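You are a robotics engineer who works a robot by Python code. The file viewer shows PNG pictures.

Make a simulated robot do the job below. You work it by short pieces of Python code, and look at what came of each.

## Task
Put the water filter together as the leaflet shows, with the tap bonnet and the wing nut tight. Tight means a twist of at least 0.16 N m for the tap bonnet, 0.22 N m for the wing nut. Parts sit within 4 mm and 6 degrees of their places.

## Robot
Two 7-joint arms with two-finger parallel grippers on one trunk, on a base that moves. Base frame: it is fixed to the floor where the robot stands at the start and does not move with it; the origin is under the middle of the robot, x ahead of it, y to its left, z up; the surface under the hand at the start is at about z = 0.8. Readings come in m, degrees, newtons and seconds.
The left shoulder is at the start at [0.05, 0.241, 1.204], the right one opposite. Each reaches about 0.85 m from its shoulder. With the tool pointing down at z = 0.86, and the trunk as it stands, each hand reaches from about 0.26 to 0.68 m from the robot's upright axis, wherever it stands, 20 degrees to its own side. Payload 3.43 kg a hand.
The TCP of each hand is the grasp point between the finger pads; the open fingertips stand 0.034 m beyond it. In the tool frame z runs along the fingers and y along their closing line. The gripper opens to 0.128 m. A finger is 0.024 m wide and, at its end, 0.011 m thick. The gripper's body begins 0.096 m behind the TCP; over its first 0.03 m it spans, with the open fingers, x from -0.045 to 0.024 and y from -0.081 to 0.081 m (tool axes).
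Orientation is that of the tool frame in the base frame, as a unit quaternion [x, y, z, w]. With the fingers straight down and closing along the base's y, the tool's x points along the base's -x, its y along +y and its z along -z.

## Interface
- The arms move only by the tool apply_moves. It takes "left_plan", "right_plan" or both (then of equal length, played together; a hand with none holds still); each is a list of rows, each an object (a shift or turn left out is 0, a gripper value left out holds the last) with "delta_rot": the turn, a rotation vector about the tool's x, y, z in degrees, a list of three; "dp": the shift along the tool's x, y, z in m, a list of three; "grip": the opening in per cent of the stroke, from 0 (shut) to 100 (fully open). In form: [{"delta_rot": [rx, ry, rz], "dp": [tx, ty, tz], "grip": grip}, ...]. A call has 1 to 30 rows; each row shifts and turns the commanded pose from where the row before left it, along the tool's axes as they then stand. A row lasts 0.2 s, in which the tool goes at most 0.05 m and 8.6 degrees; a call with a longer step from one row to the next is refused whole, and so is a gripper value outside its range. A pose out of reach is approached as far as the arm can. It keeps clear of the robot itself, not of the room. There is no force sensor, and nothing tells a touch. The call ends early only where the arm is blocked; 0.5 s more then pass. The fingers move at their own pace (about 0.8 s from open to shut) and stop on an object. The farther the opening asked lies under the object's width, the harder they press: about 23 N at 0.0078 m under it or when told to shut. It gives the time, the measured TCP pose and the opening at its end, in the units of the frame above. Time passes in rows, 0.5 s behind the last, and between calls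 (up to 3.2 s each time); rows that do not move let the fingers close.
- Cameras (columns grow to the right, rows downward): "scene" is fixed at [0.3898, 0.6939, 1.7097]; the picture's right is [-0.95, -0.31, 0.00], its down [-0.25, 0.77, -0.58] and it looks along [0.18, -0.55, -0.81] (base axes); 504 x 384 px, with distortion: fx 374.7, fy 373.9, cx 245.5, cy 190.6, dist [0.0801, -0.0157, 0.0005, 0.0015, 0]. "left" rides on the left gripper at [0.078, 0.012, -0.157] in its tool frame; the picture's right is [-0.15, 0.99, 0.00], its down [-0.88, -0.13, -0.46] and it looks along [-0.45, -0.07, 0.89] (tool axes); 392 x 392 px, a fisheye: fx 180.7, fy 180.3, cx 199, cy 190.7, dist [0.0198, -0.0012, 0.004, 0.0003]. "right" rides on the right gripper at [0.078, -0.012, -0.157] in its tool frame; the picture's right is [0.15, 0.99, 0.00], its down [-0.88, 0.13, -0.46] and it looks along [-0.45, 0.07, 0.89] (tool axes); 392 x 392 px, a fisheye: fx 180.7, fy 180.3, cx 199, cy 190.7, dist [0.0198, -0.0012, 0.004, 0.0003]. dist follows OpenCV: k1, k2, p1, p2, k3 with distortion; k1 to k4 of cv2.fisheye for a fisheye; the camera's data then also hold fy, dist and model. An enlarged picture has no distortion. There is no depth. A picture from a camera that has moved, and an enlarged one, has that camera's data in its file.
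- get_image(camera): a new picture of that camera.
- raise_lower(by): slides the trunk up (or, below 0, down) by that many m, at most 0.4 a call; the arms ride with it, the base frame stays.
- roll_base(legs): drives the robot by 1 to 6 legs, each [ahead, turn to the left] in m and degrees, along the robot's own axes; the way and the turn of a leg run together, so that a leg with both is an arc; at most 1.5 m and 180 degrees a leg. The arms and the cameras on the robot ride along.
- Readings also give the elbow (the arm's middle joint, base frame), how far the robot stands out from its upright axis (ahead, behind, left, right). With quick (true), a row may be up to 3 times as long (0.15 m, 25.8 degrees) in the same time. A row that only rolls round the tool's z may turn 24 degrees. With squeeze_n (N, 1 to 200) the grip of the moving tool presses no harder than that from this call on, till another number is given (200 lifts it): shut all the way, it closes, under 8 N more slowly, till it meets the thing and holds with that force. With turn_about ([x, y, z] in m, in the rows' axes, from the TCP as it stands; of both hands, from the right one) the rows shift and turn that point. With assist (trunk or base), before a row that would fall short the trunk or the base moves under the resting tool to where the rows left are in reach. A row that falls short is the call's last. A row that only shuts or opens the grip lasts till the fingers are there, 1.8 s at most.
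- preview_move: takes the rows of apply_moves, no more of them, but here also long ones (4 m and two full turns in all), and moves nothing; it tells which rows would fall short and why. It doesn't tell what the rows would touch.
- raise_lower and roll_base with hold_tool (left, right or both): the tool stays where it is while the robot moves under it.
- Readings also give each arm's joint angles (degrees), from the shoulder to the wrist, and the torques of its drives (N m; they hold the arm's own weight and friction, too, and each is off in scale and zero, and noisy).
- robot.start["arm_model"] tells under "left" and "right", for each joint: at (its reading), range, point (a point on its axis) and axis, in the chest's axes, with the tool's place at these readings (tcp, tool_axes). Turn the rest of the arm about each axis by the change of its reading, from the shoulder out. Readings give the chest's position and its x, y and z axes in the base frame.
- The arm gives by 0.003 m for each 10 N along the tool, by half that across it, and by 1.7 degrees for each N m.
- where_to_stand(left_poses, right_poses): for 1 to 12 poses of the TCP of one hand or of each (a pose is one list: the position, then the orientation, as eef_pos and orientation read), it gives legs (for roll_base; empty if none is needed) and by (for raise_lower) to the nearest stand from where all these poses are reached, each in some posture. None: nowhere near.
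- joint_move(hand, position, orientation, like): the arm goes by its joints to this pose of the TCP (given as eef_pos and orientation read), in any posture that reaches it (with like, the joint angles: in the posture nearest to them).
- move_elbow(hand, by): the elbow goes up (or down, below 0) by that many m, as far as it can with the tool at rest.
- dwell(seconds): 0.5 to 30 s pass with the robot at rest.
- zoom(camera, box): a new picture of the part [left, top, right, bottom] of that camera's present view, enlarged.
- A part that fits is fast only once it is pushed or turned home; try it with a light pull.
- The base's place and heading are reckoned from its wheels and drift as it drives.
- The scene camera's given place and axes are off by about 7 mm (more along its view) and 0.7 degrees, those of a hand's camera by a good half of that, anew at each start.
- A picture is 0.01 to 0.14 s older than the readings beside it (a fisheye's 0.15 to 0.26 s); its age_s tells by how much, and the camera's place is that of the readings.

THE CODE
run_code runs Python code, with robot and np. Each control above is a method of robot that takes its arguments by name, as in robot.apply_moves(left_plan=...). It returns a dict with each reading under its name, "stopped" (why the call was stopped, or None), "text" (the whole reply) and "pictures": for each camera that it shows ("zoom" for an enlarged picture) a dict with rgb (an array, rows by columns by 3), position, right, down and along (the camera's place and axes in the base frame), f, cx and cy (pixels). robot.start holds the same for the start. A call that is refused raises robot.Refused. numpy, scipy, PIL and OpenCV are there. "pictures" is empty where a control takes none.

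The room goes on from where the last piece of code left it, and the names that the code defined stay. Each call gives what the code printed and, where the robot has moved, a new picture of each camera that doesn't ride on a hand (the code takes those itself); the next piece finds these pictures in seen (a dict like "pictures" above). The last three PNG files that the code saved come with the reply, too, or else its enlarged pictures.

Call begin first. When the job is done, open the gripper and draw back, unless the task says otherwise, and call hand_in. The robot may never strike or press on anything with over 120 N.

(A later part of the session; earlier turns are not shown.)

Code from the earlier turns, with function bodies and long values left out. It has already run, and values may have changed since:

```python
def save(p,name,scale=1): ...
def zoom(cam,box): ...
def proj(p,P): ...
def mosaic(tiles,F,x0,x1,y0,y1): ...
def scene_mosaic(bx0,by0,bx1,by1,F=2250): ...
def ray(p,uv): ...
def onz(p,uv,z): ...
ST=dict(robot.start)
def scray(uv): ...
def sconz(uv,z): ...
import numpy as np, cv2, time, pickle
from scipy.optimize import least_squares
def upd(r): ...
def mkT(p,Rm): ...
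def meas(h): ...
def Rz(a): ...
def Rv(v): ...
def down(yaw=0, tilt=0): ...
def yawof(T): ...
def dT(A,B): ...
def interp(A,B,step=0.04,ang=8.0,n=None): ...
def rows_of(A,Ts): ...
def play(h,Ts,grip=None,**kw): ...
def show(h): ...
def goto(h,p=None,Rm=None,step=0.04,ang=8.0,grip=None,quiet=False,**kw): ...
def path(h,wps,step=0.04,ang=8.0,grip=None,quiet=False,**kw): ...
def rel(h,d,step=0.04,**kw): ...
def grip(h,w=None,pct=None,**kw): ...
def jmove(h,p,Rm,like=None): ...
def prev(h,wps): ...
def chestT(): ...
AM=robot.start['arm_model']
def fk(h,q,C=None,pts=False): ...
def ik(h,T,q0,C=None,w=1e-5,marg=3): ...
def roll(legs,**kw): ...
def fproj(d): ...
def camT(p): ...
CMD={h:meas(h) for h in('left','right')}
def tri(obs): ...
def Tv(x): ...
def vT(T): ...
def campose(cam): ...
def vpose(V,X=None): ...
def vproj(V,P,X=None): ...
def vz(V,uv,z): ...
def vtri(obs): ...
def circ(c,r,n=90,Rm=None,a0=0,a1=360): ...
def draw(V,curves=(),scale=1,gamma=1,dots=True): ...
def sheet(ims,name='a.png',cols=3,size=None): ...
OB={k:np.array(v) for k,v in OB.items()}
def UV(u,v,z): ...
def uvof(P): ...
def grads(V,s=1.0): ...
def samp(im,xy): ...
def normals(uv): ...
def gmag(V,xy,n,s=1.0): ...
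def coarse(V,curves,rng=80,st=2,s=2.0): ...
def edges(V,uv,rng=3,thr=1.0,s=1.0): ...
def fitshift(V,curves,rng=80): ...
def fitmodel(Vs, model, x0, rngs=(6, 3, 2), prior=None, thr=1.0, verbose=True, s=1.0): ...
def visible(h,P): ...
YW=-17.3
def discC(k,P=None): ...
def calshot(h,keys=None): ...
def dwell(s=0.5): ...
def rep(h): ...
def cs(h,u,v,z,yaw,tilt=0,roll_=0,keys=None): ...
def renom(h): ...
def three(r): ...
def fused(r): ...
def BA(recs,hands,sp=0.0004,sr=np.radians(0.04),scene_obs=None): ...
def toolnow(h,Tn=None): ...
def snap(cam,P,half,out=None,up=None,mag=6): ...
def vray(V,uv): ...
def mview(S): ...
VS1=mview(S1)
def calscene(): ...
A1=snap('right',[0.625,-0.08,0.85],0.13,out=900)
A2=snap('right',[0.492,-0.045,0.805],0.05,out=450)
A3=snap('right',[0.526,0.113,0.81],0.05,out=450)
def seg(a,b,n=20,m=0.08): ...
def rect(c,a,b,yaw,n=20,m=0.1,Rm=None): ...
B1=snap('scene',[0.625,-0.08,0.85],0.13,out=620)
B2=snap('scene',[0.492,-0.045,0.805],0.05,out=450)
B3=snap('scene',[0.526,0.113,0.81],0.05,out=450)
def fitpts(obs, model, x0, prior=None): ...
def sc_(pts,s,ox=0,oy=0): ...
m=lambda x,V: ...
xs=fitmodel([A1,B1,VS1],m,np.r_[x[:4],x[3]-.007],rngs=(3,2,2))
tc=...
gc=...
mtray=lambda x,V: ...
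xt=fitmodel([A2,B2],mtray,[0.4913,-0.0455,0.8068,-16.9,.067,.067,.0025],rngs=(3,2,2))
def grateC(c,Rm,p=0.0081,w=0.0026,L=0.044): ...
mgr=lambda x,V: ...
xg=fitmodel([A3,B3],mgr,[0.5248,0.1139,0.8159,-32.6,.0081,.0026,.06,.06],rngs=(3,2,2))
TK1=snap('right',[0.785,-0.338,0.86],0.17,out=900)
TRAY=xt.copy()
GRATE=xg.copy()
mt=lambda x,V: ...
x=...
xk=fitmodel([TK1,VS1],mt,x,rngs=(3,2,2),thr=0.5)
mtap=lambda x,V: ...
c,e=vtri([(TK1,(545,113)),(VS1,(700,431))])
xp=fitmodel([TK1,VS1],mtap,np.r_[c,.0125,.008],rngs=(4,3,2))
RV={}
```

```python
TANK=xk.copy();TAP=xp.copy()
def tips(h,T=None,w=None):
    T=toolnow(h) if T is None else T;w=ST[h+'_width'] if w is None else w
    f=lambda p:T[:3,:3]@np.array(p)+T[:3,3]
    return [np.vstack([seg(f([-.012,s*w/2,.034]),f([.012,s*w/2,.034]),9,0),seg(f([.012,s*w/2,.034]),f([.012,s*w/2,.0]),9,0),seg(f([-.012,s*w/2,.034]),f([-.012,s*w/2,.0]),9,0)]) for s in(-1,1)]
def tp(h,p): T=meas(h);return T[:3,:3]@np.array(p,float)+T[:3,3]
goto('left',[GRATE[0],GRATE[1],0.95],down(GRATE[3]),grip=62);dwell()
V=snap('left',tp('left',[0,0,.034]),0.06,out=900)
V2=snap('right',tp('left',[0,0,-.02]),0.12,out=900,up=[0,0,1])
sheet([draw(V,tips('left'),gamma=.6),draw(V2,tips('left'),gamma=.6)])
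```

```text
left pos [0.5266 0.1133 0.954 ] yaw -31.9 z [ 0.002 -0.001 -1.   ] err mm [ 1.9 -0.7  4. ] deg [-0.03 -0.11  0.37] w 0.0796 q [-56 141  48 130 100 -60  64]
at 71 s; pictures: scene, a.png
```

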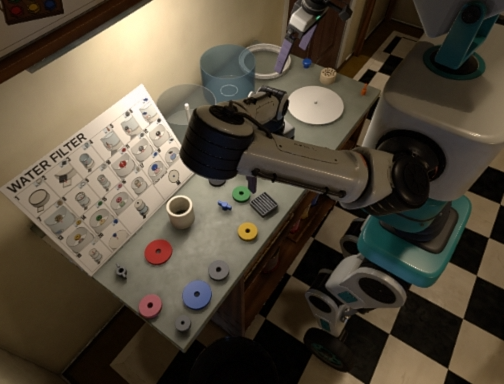

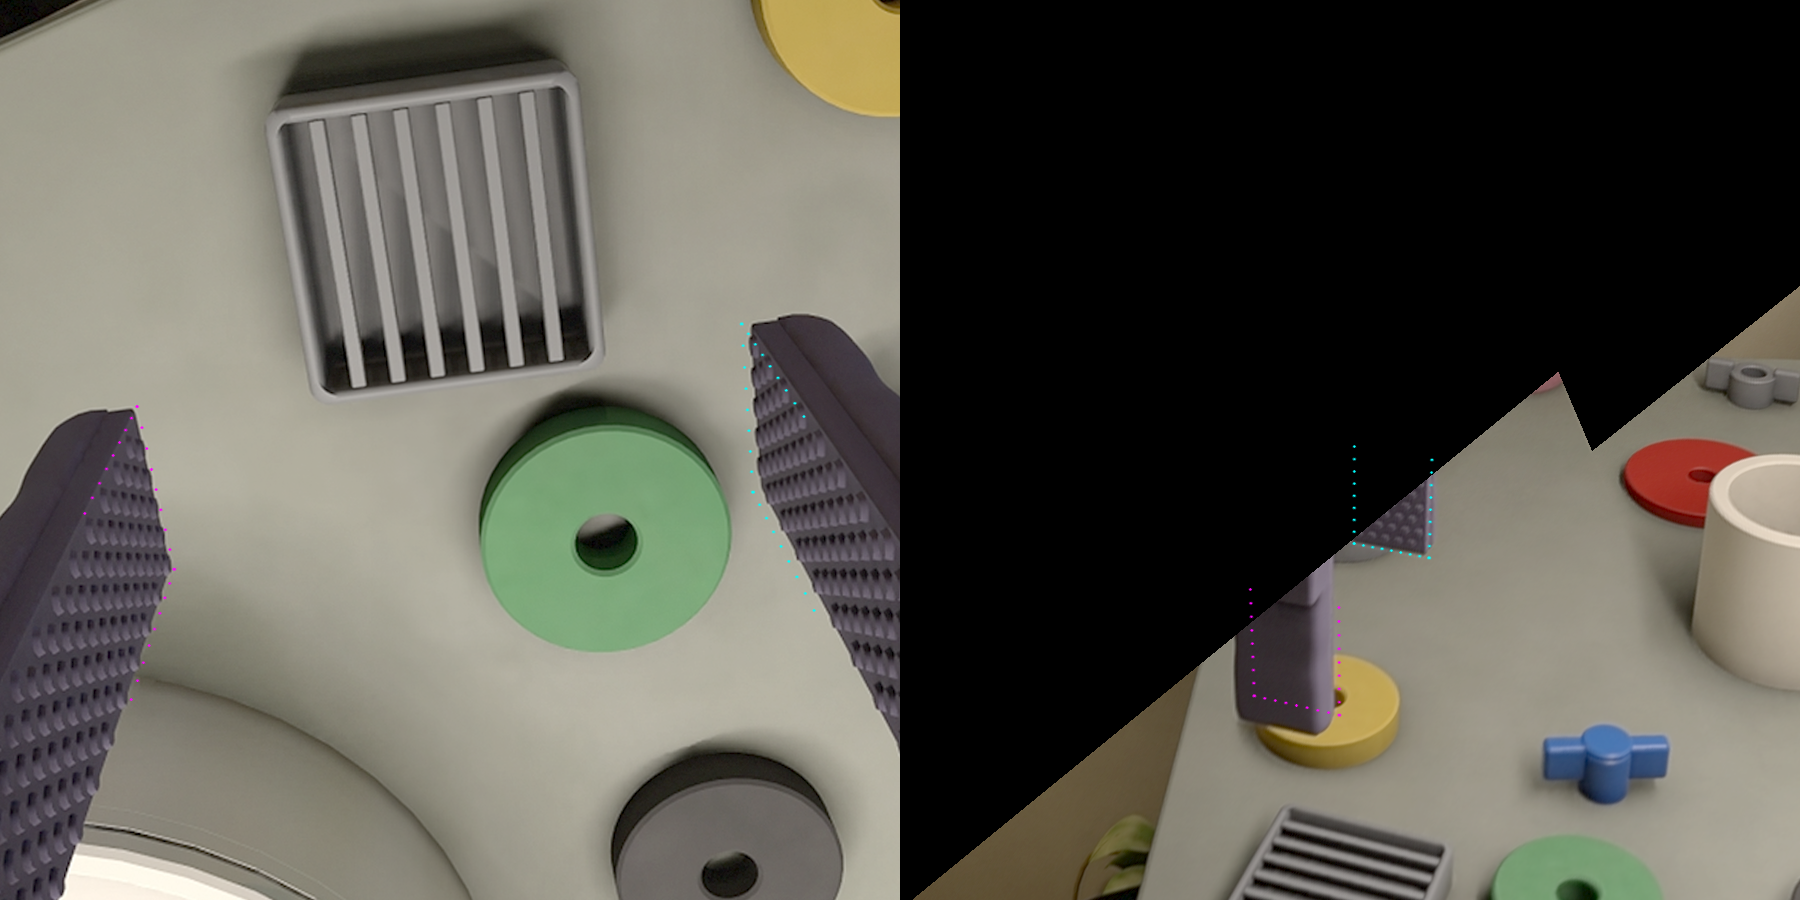

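```python
def err(h,T=None):
    return dT(CMD[h] if T is None else T,toolnow(h))
def nudge(h,d,rv=(0,0,0),keep=True):
    A=CMD[h].copy();B=mkT(A[:3,3]+np.asarray(d),Rv(rv)@A[:3,:3])
    play(h,interp(A,B,0.01,2)+[B])
    if keep: CMD[h]=A
def settle(h,tol=0.7,atol=0.25,n=3,verbose=True):
    for i in range(n+1):
        dwell();e,a=err(h)
        if verbose: print('   settle',e.round(1),a.round(2))
        if i==n or (np.linalg.norm(e)<tol and np.linalg.norm(a)<atol): break
        nudge(h,-e/1000*0.85,-a*0.85)
for i in range(3): print(err('left'));dwell(1)
goto('left',[GRATE[0],GRATE[1],0.88],step=0.02)
for i in range(3): print(err('left'));dwell(0.5)
settle('left')
V=snap('left',GRATE[:3],0.06,out=900)
x=fitmodel([V],lambda x,V:mgr(np.r_[x[:2],GRATE[2],x[2],GRATE[4:]],V),GRATE[[0,1,3]],rngs=(8,4,2))
sheet([draw(V,mgr(GRATE,0)+tips('left'),gamma=.6)])
```

```text
(array([ 1.4557, -0.638 ,  2.9784]), array([-0.1956, -0.0676,  0.247 ]))
(array([ 1.9428, -0.7471,  3.0304]), array([-0.2093, -0.0713,  0.2529]))
(array([ 1.9432, -0.7668,  3.0304]), array([-0.2058, -0.0744,  0.2453]))
left pos [0.5267 0.115  0.8818] yaw -32.0 z [ 0.001 -0.002 -1.   ] err mm [2.  1.  1.8] deg [-0.14 -0.08  0.26] w 0.0796 q [-66 145  43 127  87 -53  70]
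(array([ 1.5934, -0.22  ,  1.1201]), array([-0.154 ,  0.0192,  0.2231]))
(array([ 1.6233, -0.1939,  1.2183]), array([-0.1774,  0.0011,  0.2201]))
(array([ 1.7303, -0.0856,  1.2893]), array([-0.1812, -0.0031,  0.2286]))
   settle [ 1.6 -0.2  1.2] [-0.17  0.    0.23]
   settle [ 0.7 -0.5 -0.4] [-0.12 -0.06  0.32]
   settle [ 0.3  0.2 -0.9] [ 0.26  0.16 -0.27]
   settle [-1.5 -0.2  0.6] [-0.28 -0.02 -0.28]
  fit [  0.5242   0.1137 -32.5712] res [['0.75/8', '1.39/8', '0.45/8', '1.71/8', '0.44/8', '1.87/8', '0.47/8', '1.72/8', '0.46/8', '1.13/8', '0.52/8', '0.61/7', '0.34/20', '0.39/20', '1.67/20', '0.36/16']]
at 81 s; pictures: scene, a.png
```

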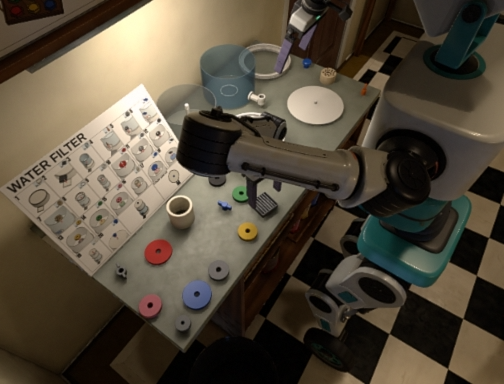

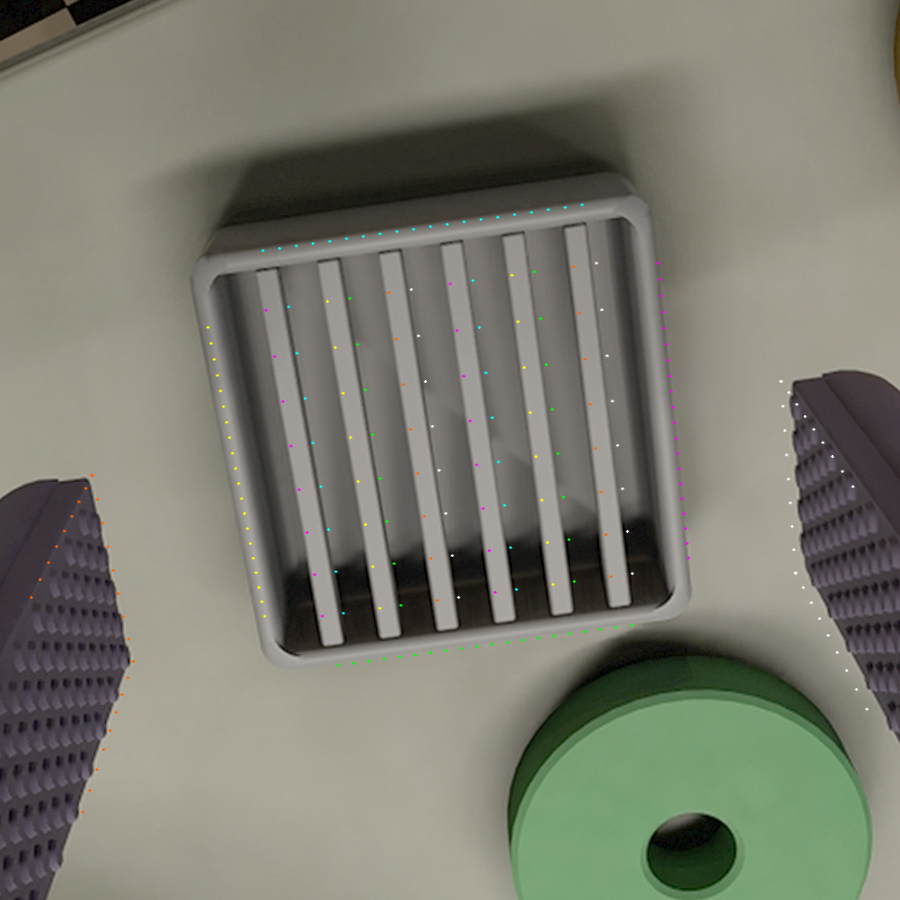

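```python
goto('left',UV(.47,.42,1.10),down(YW))
def iks(h,T,n=30,seed=0,C=None):
    rs=np.random.RandomState(seed);rg=np.array(AM[h]['range']);out=[]
    for i in range(n):
        q,e=ik(h,T,rg[:,0]+(rg[:,1]-rg[:,0])*rs.uniform(.1,.9,7),C)
        if e<5e-4: out.append((np.minimum(q-rg[:,0],rg[:,1]-q).min(),q))
    out.sort(key=lambda a:-a[0]);return out
for nm,p in(('here',UV(.47,.42,1.10)),('tray',[.49,-.045,.84]),('top',[.628,-.087,1.10]),('tap',[.49,-.045,.94])):
    print(nm)
    for m_,q in iks('left',mkT(p,down(YW)),24)[:7]: print('  %.0f'%m_,q.round(),uvof(fk('left',q,pts=True)[1][3]).round(2))
```

```text
left pos [0.5678 0.2659 1.1028] yaw -17.5 z [-0.002 -0.01  -1.   ] err mm [-4.2  1.6  2.8] deg [-0.57  0.09 -0.19] w 0.0796 q [-22 109  42 124 115 -95  45]
here
  21 [ -6. 124.  17. 123. 124. -80.  37.] [0.22 0.59 1.38]
  21 [-19. 112.  37. 123. 116. -92.  44.] [0.24 0.62 1.32]
  21 [-17. 113.  35. 123. 117. -91.  44.] [0.24 0.62 1.32]
  18 [ -4. 129.  13. 123. 127. -75.  34.] [0.22 0.57 1.4 ]
  15 [ -41.  106.   63.  123.  112. -100.   48.] [0.26 0.63 1.27]
  13 [  -2.  134.    9.  123.  -49.   71. -149.] [0.21 0.55 1.42]
  4 [  97.   75.  -70.  123.  -73.  111. -128.] [0.28 0.63 1.22]
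tray
  36 [  87.   13. -111.  106.  -99.   70.  -84.] [0.49 0.38 1.18]
  33 [  90.   11. -114.  106.  -97.   67.  -84.] [0.49 0.38 1.19]
  29 [  71.   16.  -95.  106. -110.   86.  -88.] [0.47 0.4  1.11]
  24 [  99.    7. -123.  106.   90.  -57.   97.] [0.49 0.35 1.24]
  14 [  54.   15.  -77.  106.   57. -101.   84.] [0.43 0.39 1.03]
  3 [  41.   10.  -63.  106. -136.  112. -106.] [0.39 0.37 0.98]
  3 [  41.   10.  -63.  106.   44. -112.   74.] [0.39 0.37 0.98]
top
  28 [ 123.    5. -116.   72.  -51.   82. -123.] [0.45 0.34 1.37]
  27 [ 116.    8. -105.   72.  -62.   88. -119.] [0.47 0.35 1.34]
  8 [  98.    8.  -76.   72.  -87.  107. -114.] [0.49 0.36 1.25]
  3 [  92.    6.  -68.   72.  -95.  112. -114.] [0.49 0.35 1.23]
  3 [  92.    6.  -68.   72.   85. -112.   66.] [0.49 0.35 1.23]
  3 [  92.    6.  -68.   72.   85. -112.   66.] [0.49 0.35 1.23]
  3 [  92.    6.  -68.   72.   85. -112.   66.] [0.49 0.35 1.23]
tap
  33 [ 105.   13. -109.  111.  -82.   70.  -86.] [0.48 0.38 1.27]
  33 [ 104.   13. -109.  111.  -82.   71.  -86.] [0.48 0.38 1.27]
  25 [ 85.  16. -91. 111. -95.  90. -85.] [0.49 0.4  1.18]
  12 [  72.   15.  -78.  111.   76. -103.   92.] [0.48 0.39 1.12]
  3 [  63.   12.  -69.  111.   69. -112.   89.] [0.46 0.38 1.07]
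  3 [  63.   12.  -69.  111.   69. -112.   89.] [0.46 0.38 1.07]
  3 [  63.   12.  -69.  111. -111.  112.  -91.] [0.46 0.38 1.07]
at 82 s; pictures: scene
```

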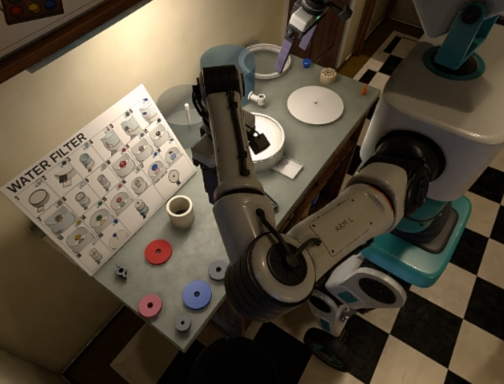

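```python
T=mkT(UV(.47,.42,1.08),down(YW))
q,e=ik('left',T,[115,65,-100,123,-70,90,-125]);print(q,e)
jmove('left',T[:3,3],T[:3,:3],like=q)
dwell();print(err('left'))
goto('left',[GRATE[0],GRATE[1],0.95],down(GRATE[3]));dwell();print(err('left'))
goto('left',[GRATE[0],GRATE[1],0.885],step=0.02);dwell();print(err('left'))
```

```text
[ 131.8111   75.8853 -112.4873  124.9965  -71.5482   99.3577 -131.2774] 1.2961581372131421e-06
left pos [0.5715 0.2645 1.0793] yaw -17.4 z [ 0.002  0.002 -1.   ] err mm [-0.5  0.2 -0.7] deg [ 0.1  -0.13 -0.08] w 0.0796 q [ 124   77 -104  125  -73  101 -131]
(array([ 0.0675, -0.0176, -0.2745]), array([ 0.0144, -0.025 , -0.0456]))
left pos [0.5201 0.1103 0.9496] yaw -32.3 z [-0.002  0.001 -1.   ] err mm [-4.6 -3.7 -0.4] deg [0.03 0.11 0.01] w 0.0796 q [ 108   46 -113  131  -87   74 -113]
(array([-4.52  , -3.6313, -1.3841]), array([-0.0642,  0.0069, -0.1092]))
left pos [0.5255 0.1134 0.8831] yaw -32.3 z [-0.002  0.001 -1.   ] err mm [ 0.8 -0.6 -1.9] deg [0.03 0.11 0.01] w 0.0796 q [  98   44 -119  128 -100   68 -111]
(array([ 0.4425, -0.1109, -1.8088]), array([-0.1473,  0.0196,  0.0284]))
at 93 s; pictures: scene
```

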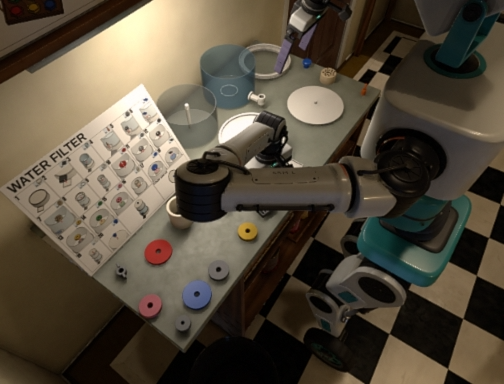

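```python
def truth():
    V=snap('left',OB['green'],0.04,out=400)
    sh,kk,res,fr,sco=fitshift(V,discC('green'),30)
    # shift and scale -> 3D offset of the camera
    Rm,o=vpose(V);P=OB['green'];o_,d=vray(V,vproj(V,P)+sh);dist=np.linalg.norm(P-o)/(1+kk[0])
    return V['tool'][:3,3]+(P-(o+d*dist)),V['tool']
p0=None
for d,n in [([0,0,0],1),([0,0,-.005],5),([.001,0,0],2),([.001,0,0],2),([-.0005,0,0],2),([-.0005,0,0],2),([-.001,0,0],2),([0,.001,0],2),([0,.0005,0],2),([0,-.0005,0],2),([0,-.001,0],2),([0,0,.005],5)]:
    A=CMD['left'];play('left',interp(A,mkT(A[:3,3]+d,A[:3,:3]),n=n));dwell()
    p,T=truth();print(np.array(d)*1000,'true-cmd',((p-CMD['left'][:3,3])*1000).round(2),'fused-cmd',*[a.round(2) for a in dT(CMD['left'],T)])
sheet([robot.get_image(camera='left')['pictures']['left']])
```

```text
[0 0 0] true-cmd [-0.16 -0.45 -2.36] fused-cmd [ 0.08 -0.11 -1.73] [-0.15  0.01  0.04]
[ 0.  0. -5.] true-cmd [-0.43 -0.03 -0.43] fused-cmd [ 0.35  0.59 -0.06] [0.03 0.06 0.12]
[1. 0. 0.] true-cmd [-0.06 -0.58 -1.73] fused-cmd [ 0.57 -0.41 -1.25] [0.01 0.03 0.02]
[1. 0. 0.] true-cmd [-0.26 -0.02 -0.17] fused-cmd [ 0.68 -0.13  0.39] [-0.06  0.04 -0.02]
[-0.5  0.   0. ] true-cmd [-0.98  0.45  0.92] fused-cmd [-0.07  0.7   0.91] [-0.03  0.11  0.09]
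[-0.5  0.   0. ] true-cmd [-0.81  0.29 -0.2 ] fused-cmd [-0.3   0.64 -0.09] [ 0.02  0.14 -0.03]
[-1.  0.  0.] true-cmd [-1.24  0.3   0.51] fused-cmd [-0.65  1.51  0.77] [ 0.12 -0.01  0.06]
[0. 1. 0.] true-cmd [-1.04 -0.38 -0.9 ] fused-cmd [-0.57  0.19 -0.3 ] [ 0.03 -0.02  0.04]
[0.  0.5 0. ] true-cmd [-0.13 -0.34 -0.58] fused-cmd [-0.05  0.02 -0.27] [-0.09 -0.02  0.05]
[ 0.  -0.5  0. ] true-cmd [-0.17  0.17 -0.58] fused-cmd [-0.05  0.52 -0.27] [-0.08 -0.02  0.05]
[ 0. -1.  0.] true-cmd [ 0.25  0.15 -1.18] fused-cmd [ 0.73  0.01 -0.69] [ 0.    0.18 -0.05]
[0. 0. 5.] true-cmd [ 0.04 -0.   -0.01] fused-cmd [0.82 0.01 0.06] [-0.05  0.06 -0.07]
at 107 s; pictures: scene, a.png
```

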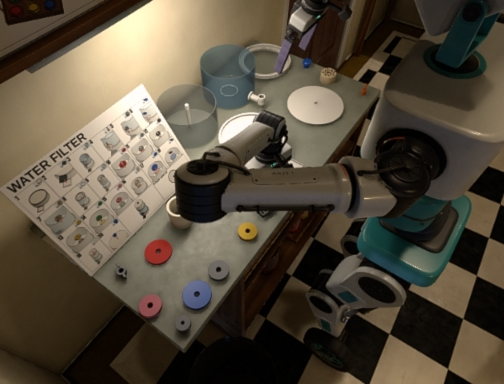

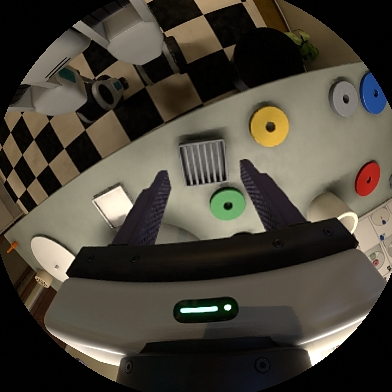

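```python
def slow(h,p,Rm=None,step=0.005,**kw): return goto(h,p,Rm,step=step,ang=2,**kw)
slow('left',[0.5246,0.1138,0.8405],down(-32.45));dwell();print(err('left'))
V0=snap('left',GRATE[:3],0.06,out=700)
grip('left',pct=0);dwell();print(err('left'),ST['left_width'])
V1=snap('left',GRATE[:3],0.06,out=700)
slow('left',[0.5246,0.1138,0.87]);dwell()
V2=snap('left',GRATE[:3]+[0,0,.0295],0.06,out=700)
sheet([draw(V0,mgr(GRATE,0),gamma=.6),draw(V1,mgr(GRATE,0),gamma=.6),draw(V2,mgr(GRATE+[0,0,.0295,0,0,0,0,0],0),gamma=.6)])
```

```text
left pos [0.5246 0.1147 0.8419] yaw -32.3 z [-0.002  0.001 -1.   ] err mm [0.  0.9 1.4] deg [0.03 0.11 0.15] w 0.0796 q [  92   43 -121  125 -106   65 -110]
(array([-0.1156,  1.175 ,  0.9959]), array([-0.043 ,  0.0336,  0.0174]))
left width 0.0
(array([-0.1133,  1.2359,  1.0164]), array([-0.0395,  0.0279,  0.0128])) 0.0
left pos [0.5234 0.1153 0.8695] yaw -32.3 z [-0.002  0.001 -1.   ] err mm [-1.2  1.5 -0.5] deg [0.03 0.11 0.15] w 0.0000 q [  97   44 -120  127 -102   67 -111]
at 114 s; pictures: scene
```

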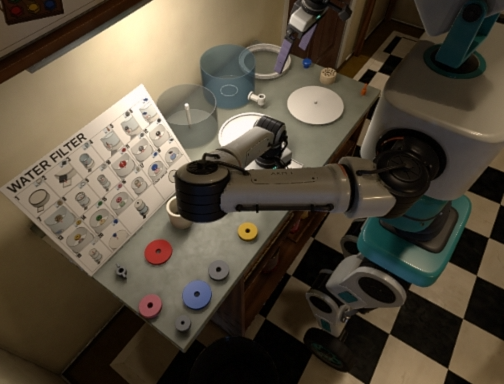

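View /workdir/runs/start0/a.png

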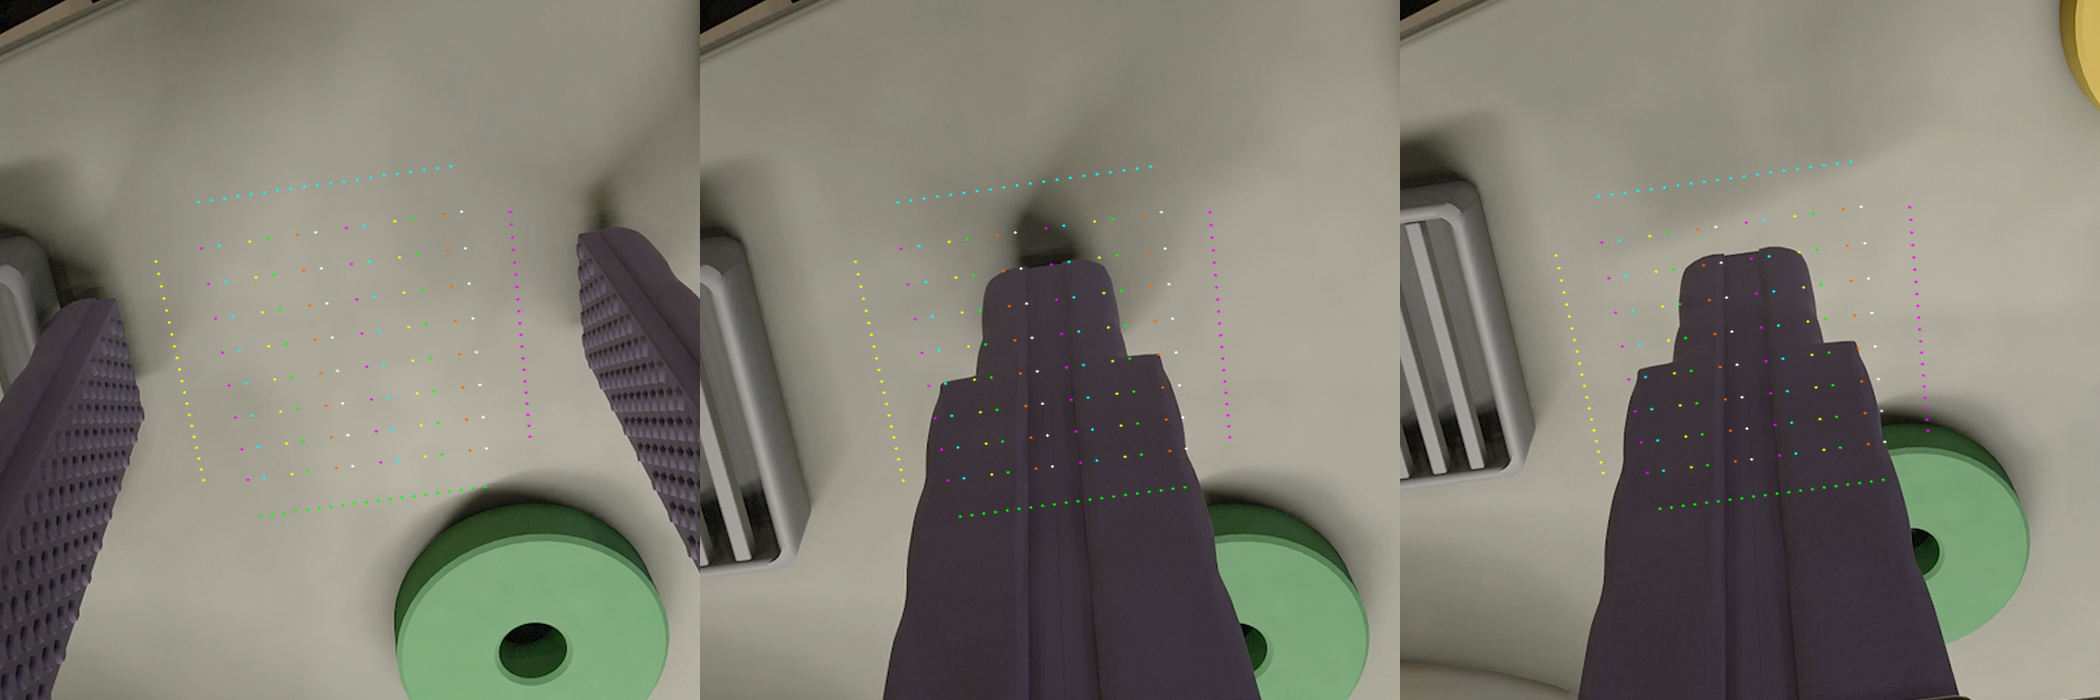

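```python
goto('left',[0.5246,0.1138,0.95],step=0.015,grip=100);dwell()
V=snap('left',[0.50,0.03,0.81],0.11,out=900)
V2=snap('scene',[0.50,0.03,0.81],0.11,out=900)
sheet([draw(V,mgr(GRATE,0)+mtray(TRAY,0)+discC('green'),gamma=.7),draw(V2,mgr(GRATE,0)+mtray(TRAY,0)+discC('green'),gamma=.7)])
save(robot.get_image(camera='left')['pictures']['left'],'l.png',2)
```

```text
left pos [0.5247 0.1168 0.9512] yaw -32.3 z [ 0.002 -0.001 -1.   ] err mm [0.1 3.  1.2] deg [-0.03 -0.11  0.15] w 0.1278 q [ 106   47 -112  131  -88   75 -114]
at 116 s; pictures: scene, a.png, l.png
```

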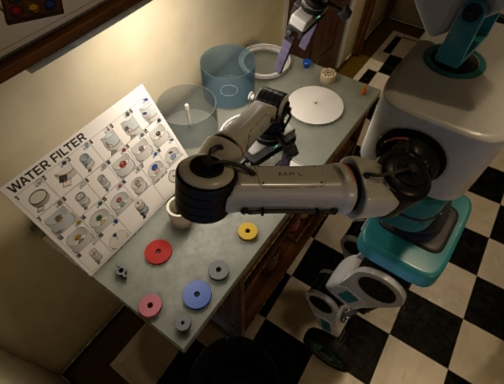

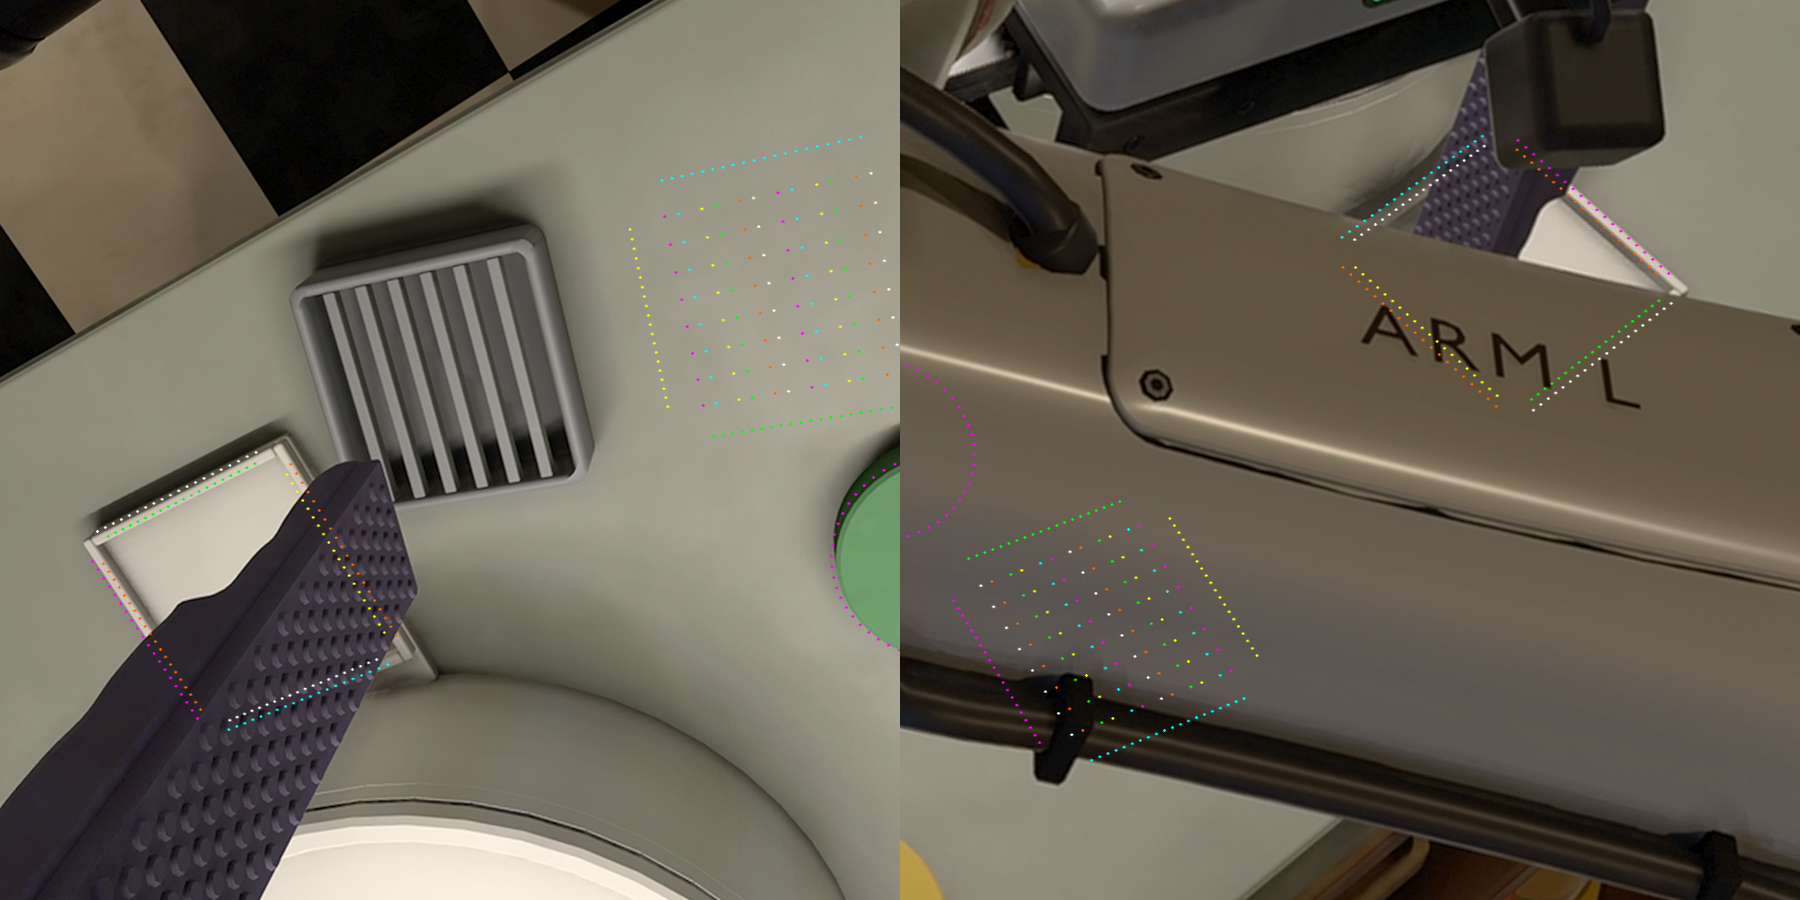

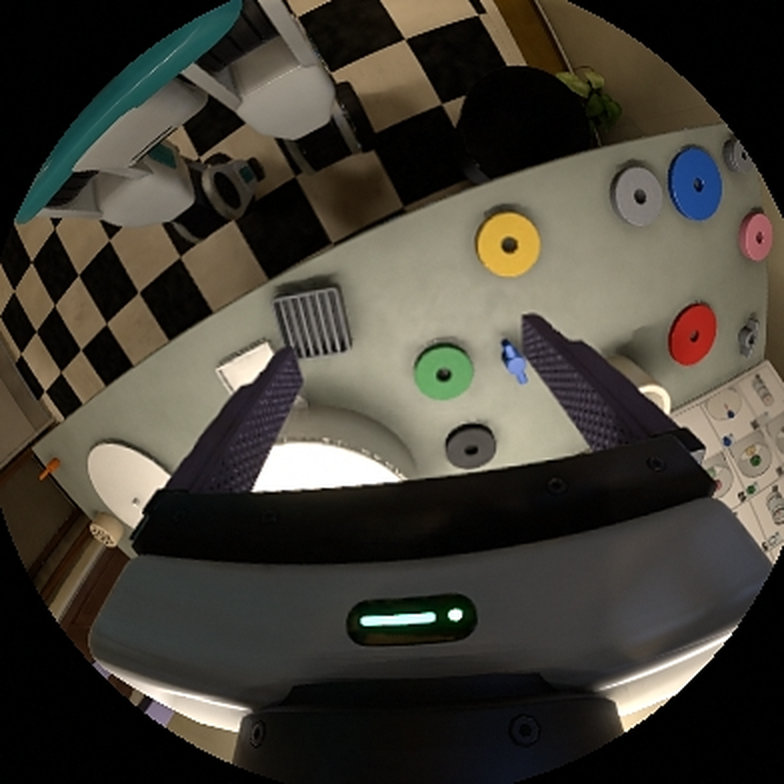

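```python
c=vz(V,(440,372),GRATE[2]);print(c)
gm=lambda x,V:mgr(np.r_[x[:2],GRATE[2],x[2],GRATE[4:]],V)
obs=[(V,0,[(325,295),(411,497)]),(V,11,[(500,259),(552,474)]),(V,13,[(400,262)]),(V,15,[(500,494)])]
x=fitpts(obs,gm,[c[0],c[1],-32.4]);x=fitmodel([V],gm,x,rngs=(4,3,2))
G2=np.r_[x[:2],GRATE[2],x[2],GRATE[4:]]
goto('left',[G2[0],G2[1],0.89],down(G2[3]),step=0.015,grip=58);
slow('left',[G2[0],G2[1],0.87]);dwell()
V=snap('left',G2[:3],0.07,out=800)
sheet([draw(V,mgr(G2,0)+mtray(TRAY,0),gamma=.7)])
```

```text
[0.4848 0.0451 0.8165]
  pts [  0.4873   0.0441 -29.1609] rms 8.51
  fit [  0.4876   0.0445 -30.3033] res [['0.63/8', '1.59/7', '0.74/7', '1.10/6', '1.08/7', '0.98/5', '0.72/8', '1.18/4', '0.87/5', '0.90/4', '0.77/4', '0.73/5', '0.57/9', '0.89/19', '0.82/12', '0.94/17']]
left pos [0.4888 0.0445 0.8907] yaw -30.4 z [ 0.002  0.001 -1.   ] err mm [ 1.2 -0.   0.7] deg [ 0.08 -0.14 -0.08] w 0.0741 q [  98   29 -114  125  -96   70  -97]
left pos [0.4884 0.0451 0.8686] yaw -30.4 z [ 0.002  0.001 -1.   ] err mm [ 0.8  0.6 -1.4] deg [ 0.08 -0.14 -0.08] w 0.0741 q [  96   28 -116  124  -99   68  -96]
at 119 s; pictures: scene, a.png
```

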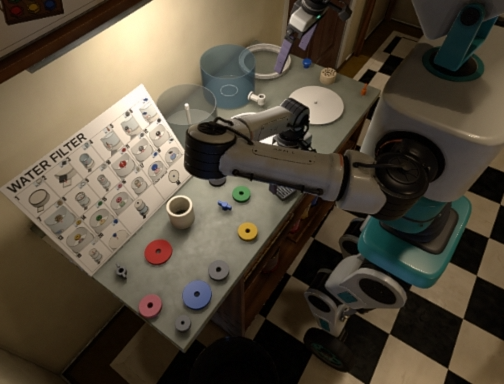

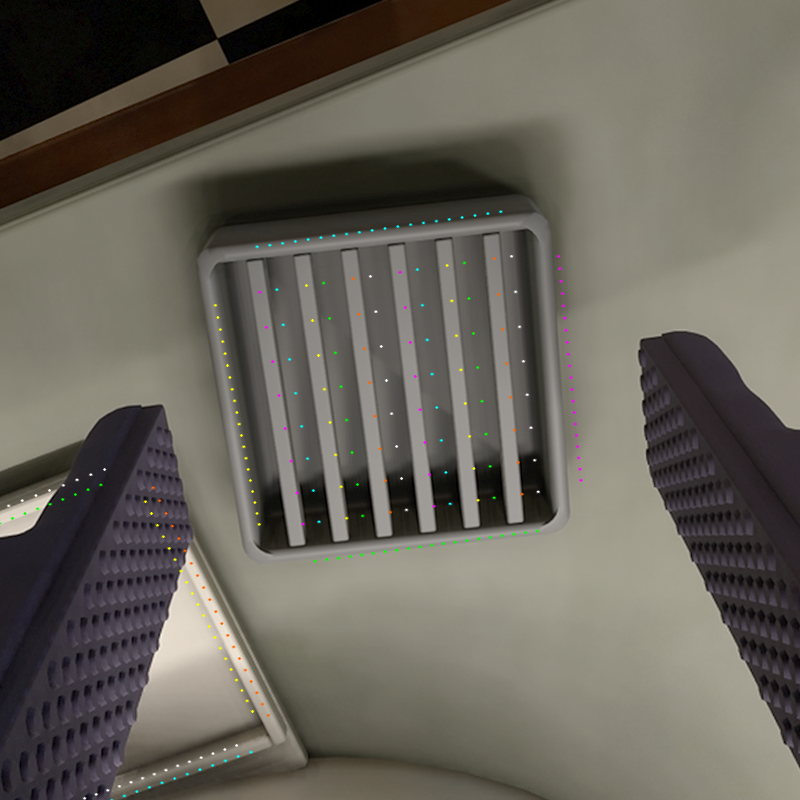

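```python
P4=np.array([vz(V,p,GRATE[2]) for p in[(256,260),(492,235),(515,522),(297,544)]]);c=P4.mean(0);d=P4[3]+P4[2]-P4[0]-P4[1]
print(c,np.degrees(np.arctan2(d[1],d[0])),np.linalg.norm(P4[0]-P4[1]),np.linalg.norm(P4[0]-P4[3]))
x=fitmodel([V],gm,[c[0],c[1],np.degrees(np.arctan2(d[1],d[0]))],rngs=(3,2))
G2=np.r_[x[:2],GRATE[2],x[2],GRATE[4:]]
slow('left',[G2[0],G2[1],0.843],down(G2[3]),step=0.004);dwell();print(err('left'))
V0=snap('left',G2[:3],0.06,out=600)
sh,scor=coarse(V0,mgr(G2,0),20,1);print(sh,scor)
ims=[draw(V0,mgr(G2,0),gamma=.6)]
if np.abs(sh).max()<10 and scor>1.2:
    grip('left',pct=0);dwell();print(err('left'),ST['left_width'])
    V1=snap('left',G2[:3],0.06,out=600);ims.append(draw(V1,mgr(G2,0),gamma=.6))
    slow('left',[G2[0],G2[1],0.873]);dwell()
    V2=snap('left',G2[:3]+[0,0,.03],0.06,out=600);ims.append(draw(V2,mgr(G2+[0,0,.03,0,0,0,0,0],0),gamma=.6))
sheet(ims)
```

```text
[0.4864 0.0426 0.8165] -32.48663778639556 0.03985508335682575 0.053450617038120735
  fit [  0.4865   0.0424 -32.0771] res [['1.73/8', '0.40/8', '1.51/8', '0.69/8', '1.37/8', '0.75/8', '1.22/8', '1.11/8', '1.47/8', '1.16/8', '1.26/8', '1.32/8', '0.41/20', '0.24/20', '0.14/20', '0.29/20']]
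left pos [0.4865 0.0434 0.8414] yaw -31.9 z [ 0.002  0.001 -1.   ] err mm [ 0.   1.  -1.6] deg [ 0.08 -0.14  0.14] w 0.0740 q [  93   26 -118  122 -103   66  -97]
(array([-0.2095,  0.7135, -0.4422]), array([ 0.0955, -0.0446,  0.1401]))
[0. 1.] 3.229630614022659
left width 0.059
(array([ 0.3019,  1.4476, -1.1691]), array([-0.1922,  0.0372,  0.0739])) 0.059
left pos [0.4861 0.0428 0.8711] yaw -31.9 z [-0.002  0.001 -1.   ] err mm [-0.4  0.4 -1.9] deg [0.03 0.11 0.14] w 0.0590 q [  96   28 -116  124  -99   68  -98]
at 125 s; pictures: scene, a.png
```

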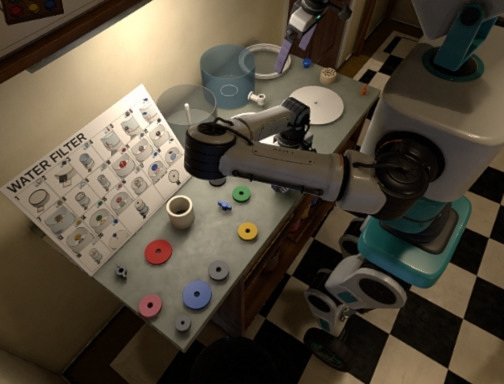

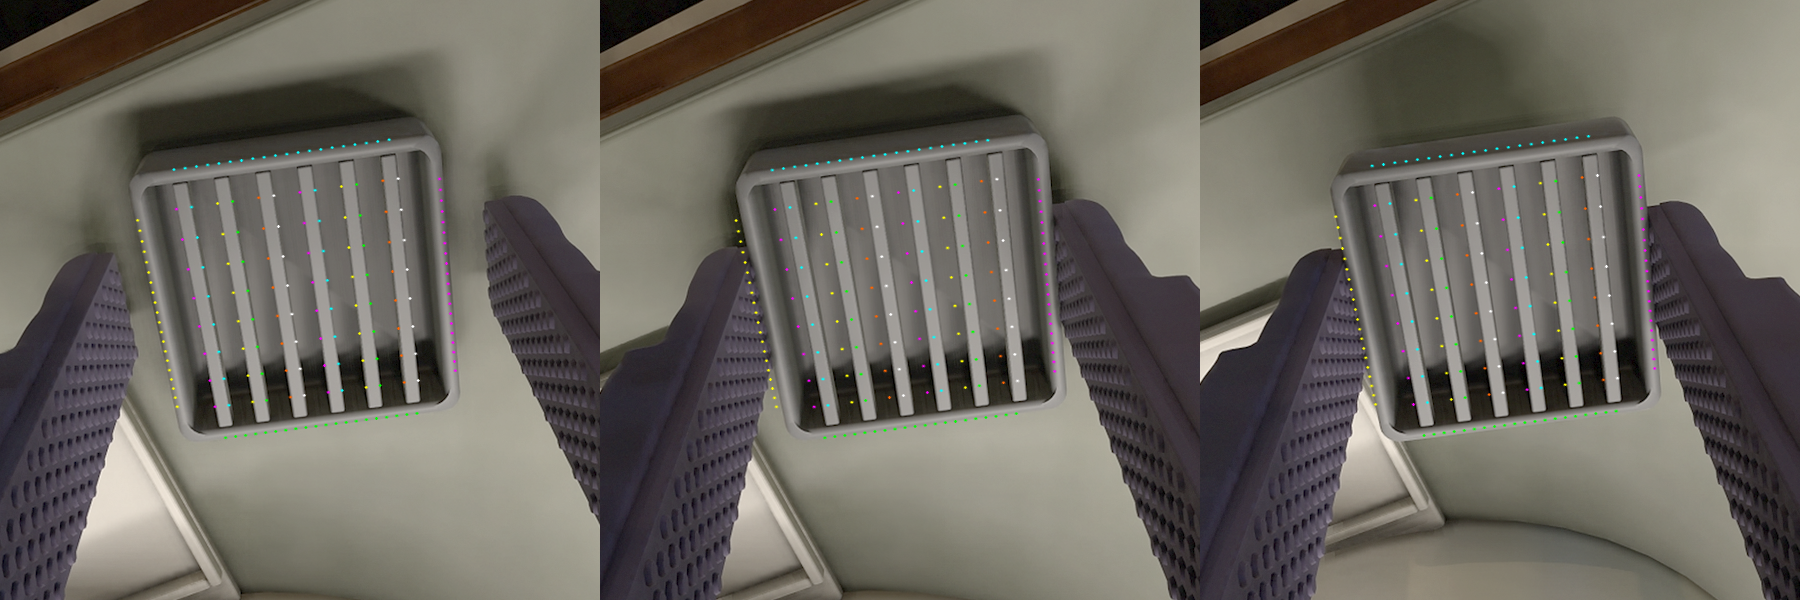

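```python
def shiftfit(V,model,x0,idx,rng=15,rngs=(3,2),verbose=True):
    # model(x) curves; x0 full params whose [0:3] is a position; fits x[idx]
    x0=np.array(x0,float)
    if rng:
        sh,scor=coarse(V,model(x0,V),rng,1);x0[:3]=vz(V,vproj(V,x0[:3])+sh,x0[2])
    def full(y):
        x=x0.copy();x[idx]=y;return x
    return full(fitmodel([V],lambda y,V:model(full(y),V),x0[idx],rngs=rngs,verbose=verbose))
g1=shiftfit(V1,mgr,G2,[0,1,3])
TO=np.linalg.inv(V1['tool'])@mkT(g1[:3],Rz(g1[3]));print(TO)
Tt=mkT([TRAY[0],TRAY[1],GRATE[2]+0.004],Rz(TRAY[3]))@np.linalg.inv(TO)
Rm=down(yawof(Tt));p=Tt[:3,3]
goto('left',p+[0,0,.028],Rm,step=0.012,ang=4);slow('left',p+[0,0,.012],step=0.003);dwell()
V=snap('left',TRAY[:3]+[0,0,.01],0.06,out=900)
To=V['tool']@TO;g=shiftfit(V,mgr,np.r_[To[:3,3],yawof(To),GRATE[4:]],[0,1,3],rng=6)
print(To[:3,3],yawof(To),TRAY)
sheet([draw(V,mgr(g,0)[-4:]+mtray(TRAY,0),gamma=.7)])
```

```text
fit [  0.4873   0.0437 -31.8462] res [['2.09/7', '0.27/8', '1.93/8', '0.27/8', '1.40/8', '0.46/8', '1.60/8', '0.33/8', '1.90/8', '0.75/8', '1.72/8', '1.07/8', '1.26/18', '0.18/20', '1.37/12', '0.22/20']]
[[-1.      0.0027 -0.0012 -0.0005]
 [ 0.0027  1.     -0.0032  0.0002]
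 [ 0.0012 -0.0032 -1.      0.0253]
 [ 0.      0.      0.      1.    ]]
left pos [ 0.4901 -0.0447  0.874 ] yaw -17.2 z [ 0.001 -0.006 -1.   ] err mm [-0.7  0.6  0.2] deg [-0.36 -0.06 -0.13] w 0.0590 q [  91   13 -111  108  -95   70  -84]
left pos [ 0.4906 -0.0435  0.8573] yaw -17.2 z [-0.004  0.001 -1.   ] err mm [-0.2  1.8 -0.5] deg [ 0.03  0.23 -0.13] w 0.0590 q [  90   12 -112  106  -97   69  -85]
  fit [  0.491   -0.0444 -17.1056] res [['0.78/8', '0.37/8', '0.42/8', '0.23/8', '0.93/7', '0.52/8', '0.91/8', '0.51/8', '0.83/5', '0.68/8', '1.33/7', '1.03/8', '1.55/7', '0.45/20', '0.93/10', '0.81/20']]
[ 0.491  -0.0444  0.8317] -17.04301717314301 [  0.4913  -0.0454   0.8076 -16.9593   0.0674   0.0675   0.0026]
at 130 s; pictures: scene, a.png
```

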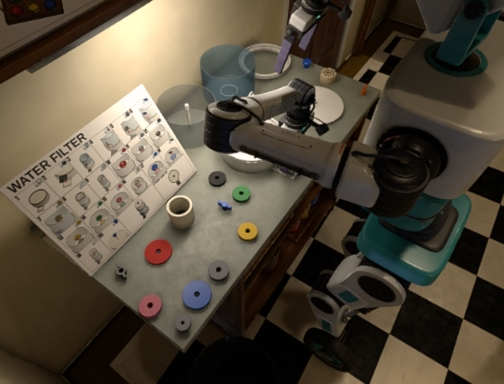

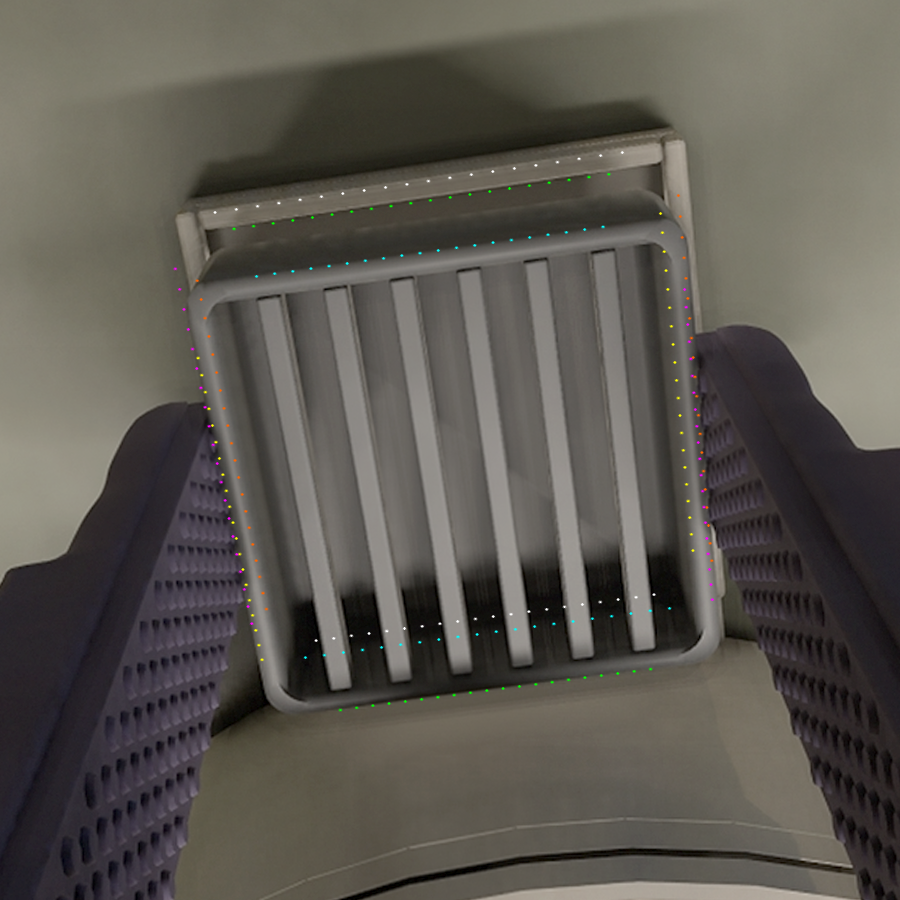

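```python
a,b=vz(V,(178,213),TRAY[2]),vz(V,(684,141),TRAY[2]);d=b-a;yaw=np.degrees(np.arctan2(-d[0],d[1]))
c=(a+b)/2+Rz(yaw)@[np.linalg.norm(d)/2,0,0];print(c,yaw,np.linalg.norm(d))
dd=c-g[:3];dd[2]=0;print(dd)
slow('left',CMD['left'][:3,3]+dd+[0,0,-.006],step=0.002);dwell()
V=snap('left',TRAY[:3]+[0,0,.01],0.06,out=800)
print((V['tool']@TO)[:3,3])
sheet([draw(V,gamma=.7)])
```

```text
[ 0.4912 -0.0437  0.8076] -17.221378530572192 0.06693480954981094
[0.0002 0.0006 0.    ]
left pos [ 0.492  -0.0444  0.8522] yaw -17.2 z [-0.004  0.001 -1.   ] err mm [1.  0.3 0.4] deg [ 0.03  0.23 -0.13] w 0.0590 q [  89   12 -112  106  -97   69  -85]
[ 0.4919 -0.0444  0.8266]
at 131 s; pictures: scene, a.png
```

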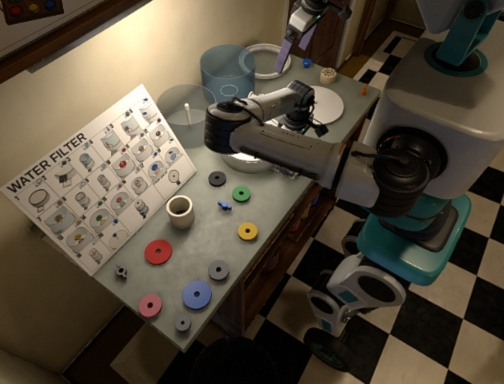

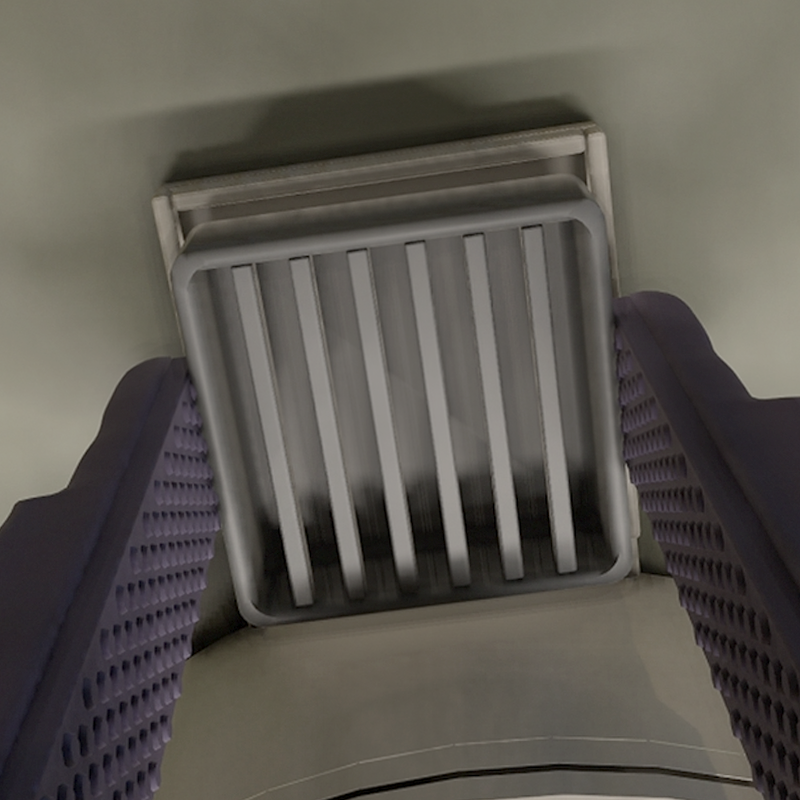

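```python
a,b=vz(V,(153,197),TRAY[2]),vz(V,(605,132),TRAY[2]);d=b-a;yaw=np.degrees(np.arctan2(-d[0],d[1]))
c=(a+b)/2+Rz(yaw)@[np.linalg.norm(d)/2,0,0];dd=c-(V['tool']@TO)[:3,3];dd[2]=0;print(c,yaw,dd)
print(prev('right',[(UV(.50,-.18,1.0),down(YW-45,-20)),(UV(.48,-.12,.93),down(YW-90,-55))]))
path('right',[(UV(.50,-.18,1.0),down(YW-45,-20)),(UV(.48,-.12,.93),down(YW-90,-55))],step=0.03,ang=6)
slow('left',CMD['left'][:3,3]+dd*0.7+[0,0,-.003],step=0.0015);dwell()
V=snap('left',TRAY[:3]+[0,0,.01],0.06,out=800);W=snap('right',TRAY[:3]+[0,0,.01],0.06,out=800,up=[0,0,1])
print((V['tool']@TO)[:3,3])
sheet([draw(V,gamma=.7),draw(W,gamma=.7)])
```

```text
[ 0.4914 -0.044   0.8076] -17.24603383281666 [-0.0005  0.0004  0.    ]
every row is in reach
right pos [ 0.4221 -0.2548  0.9294] yaw -107.4 z [ 0.242  0.781 -0.576] err mm [-1.7  0.1 -0.6] deg [-0.11  0.27 -0.08] w 0.1281 q [ 57  82 -83 114 -44  50 -90]
left pos [ 0.4909 -0.0429  0.8496] yaw -17.1 z [-0.004  0.001 -1.   ] err mm [0.3 1.5 0.8] deg [ 0.03  0.23 -0.02] w 0.0590 q [  89   12 -112  106  -98   68  -84]
[ 0.4917 -0.0434  0.8235]
at 137 s; pictures: scene, a.png
```

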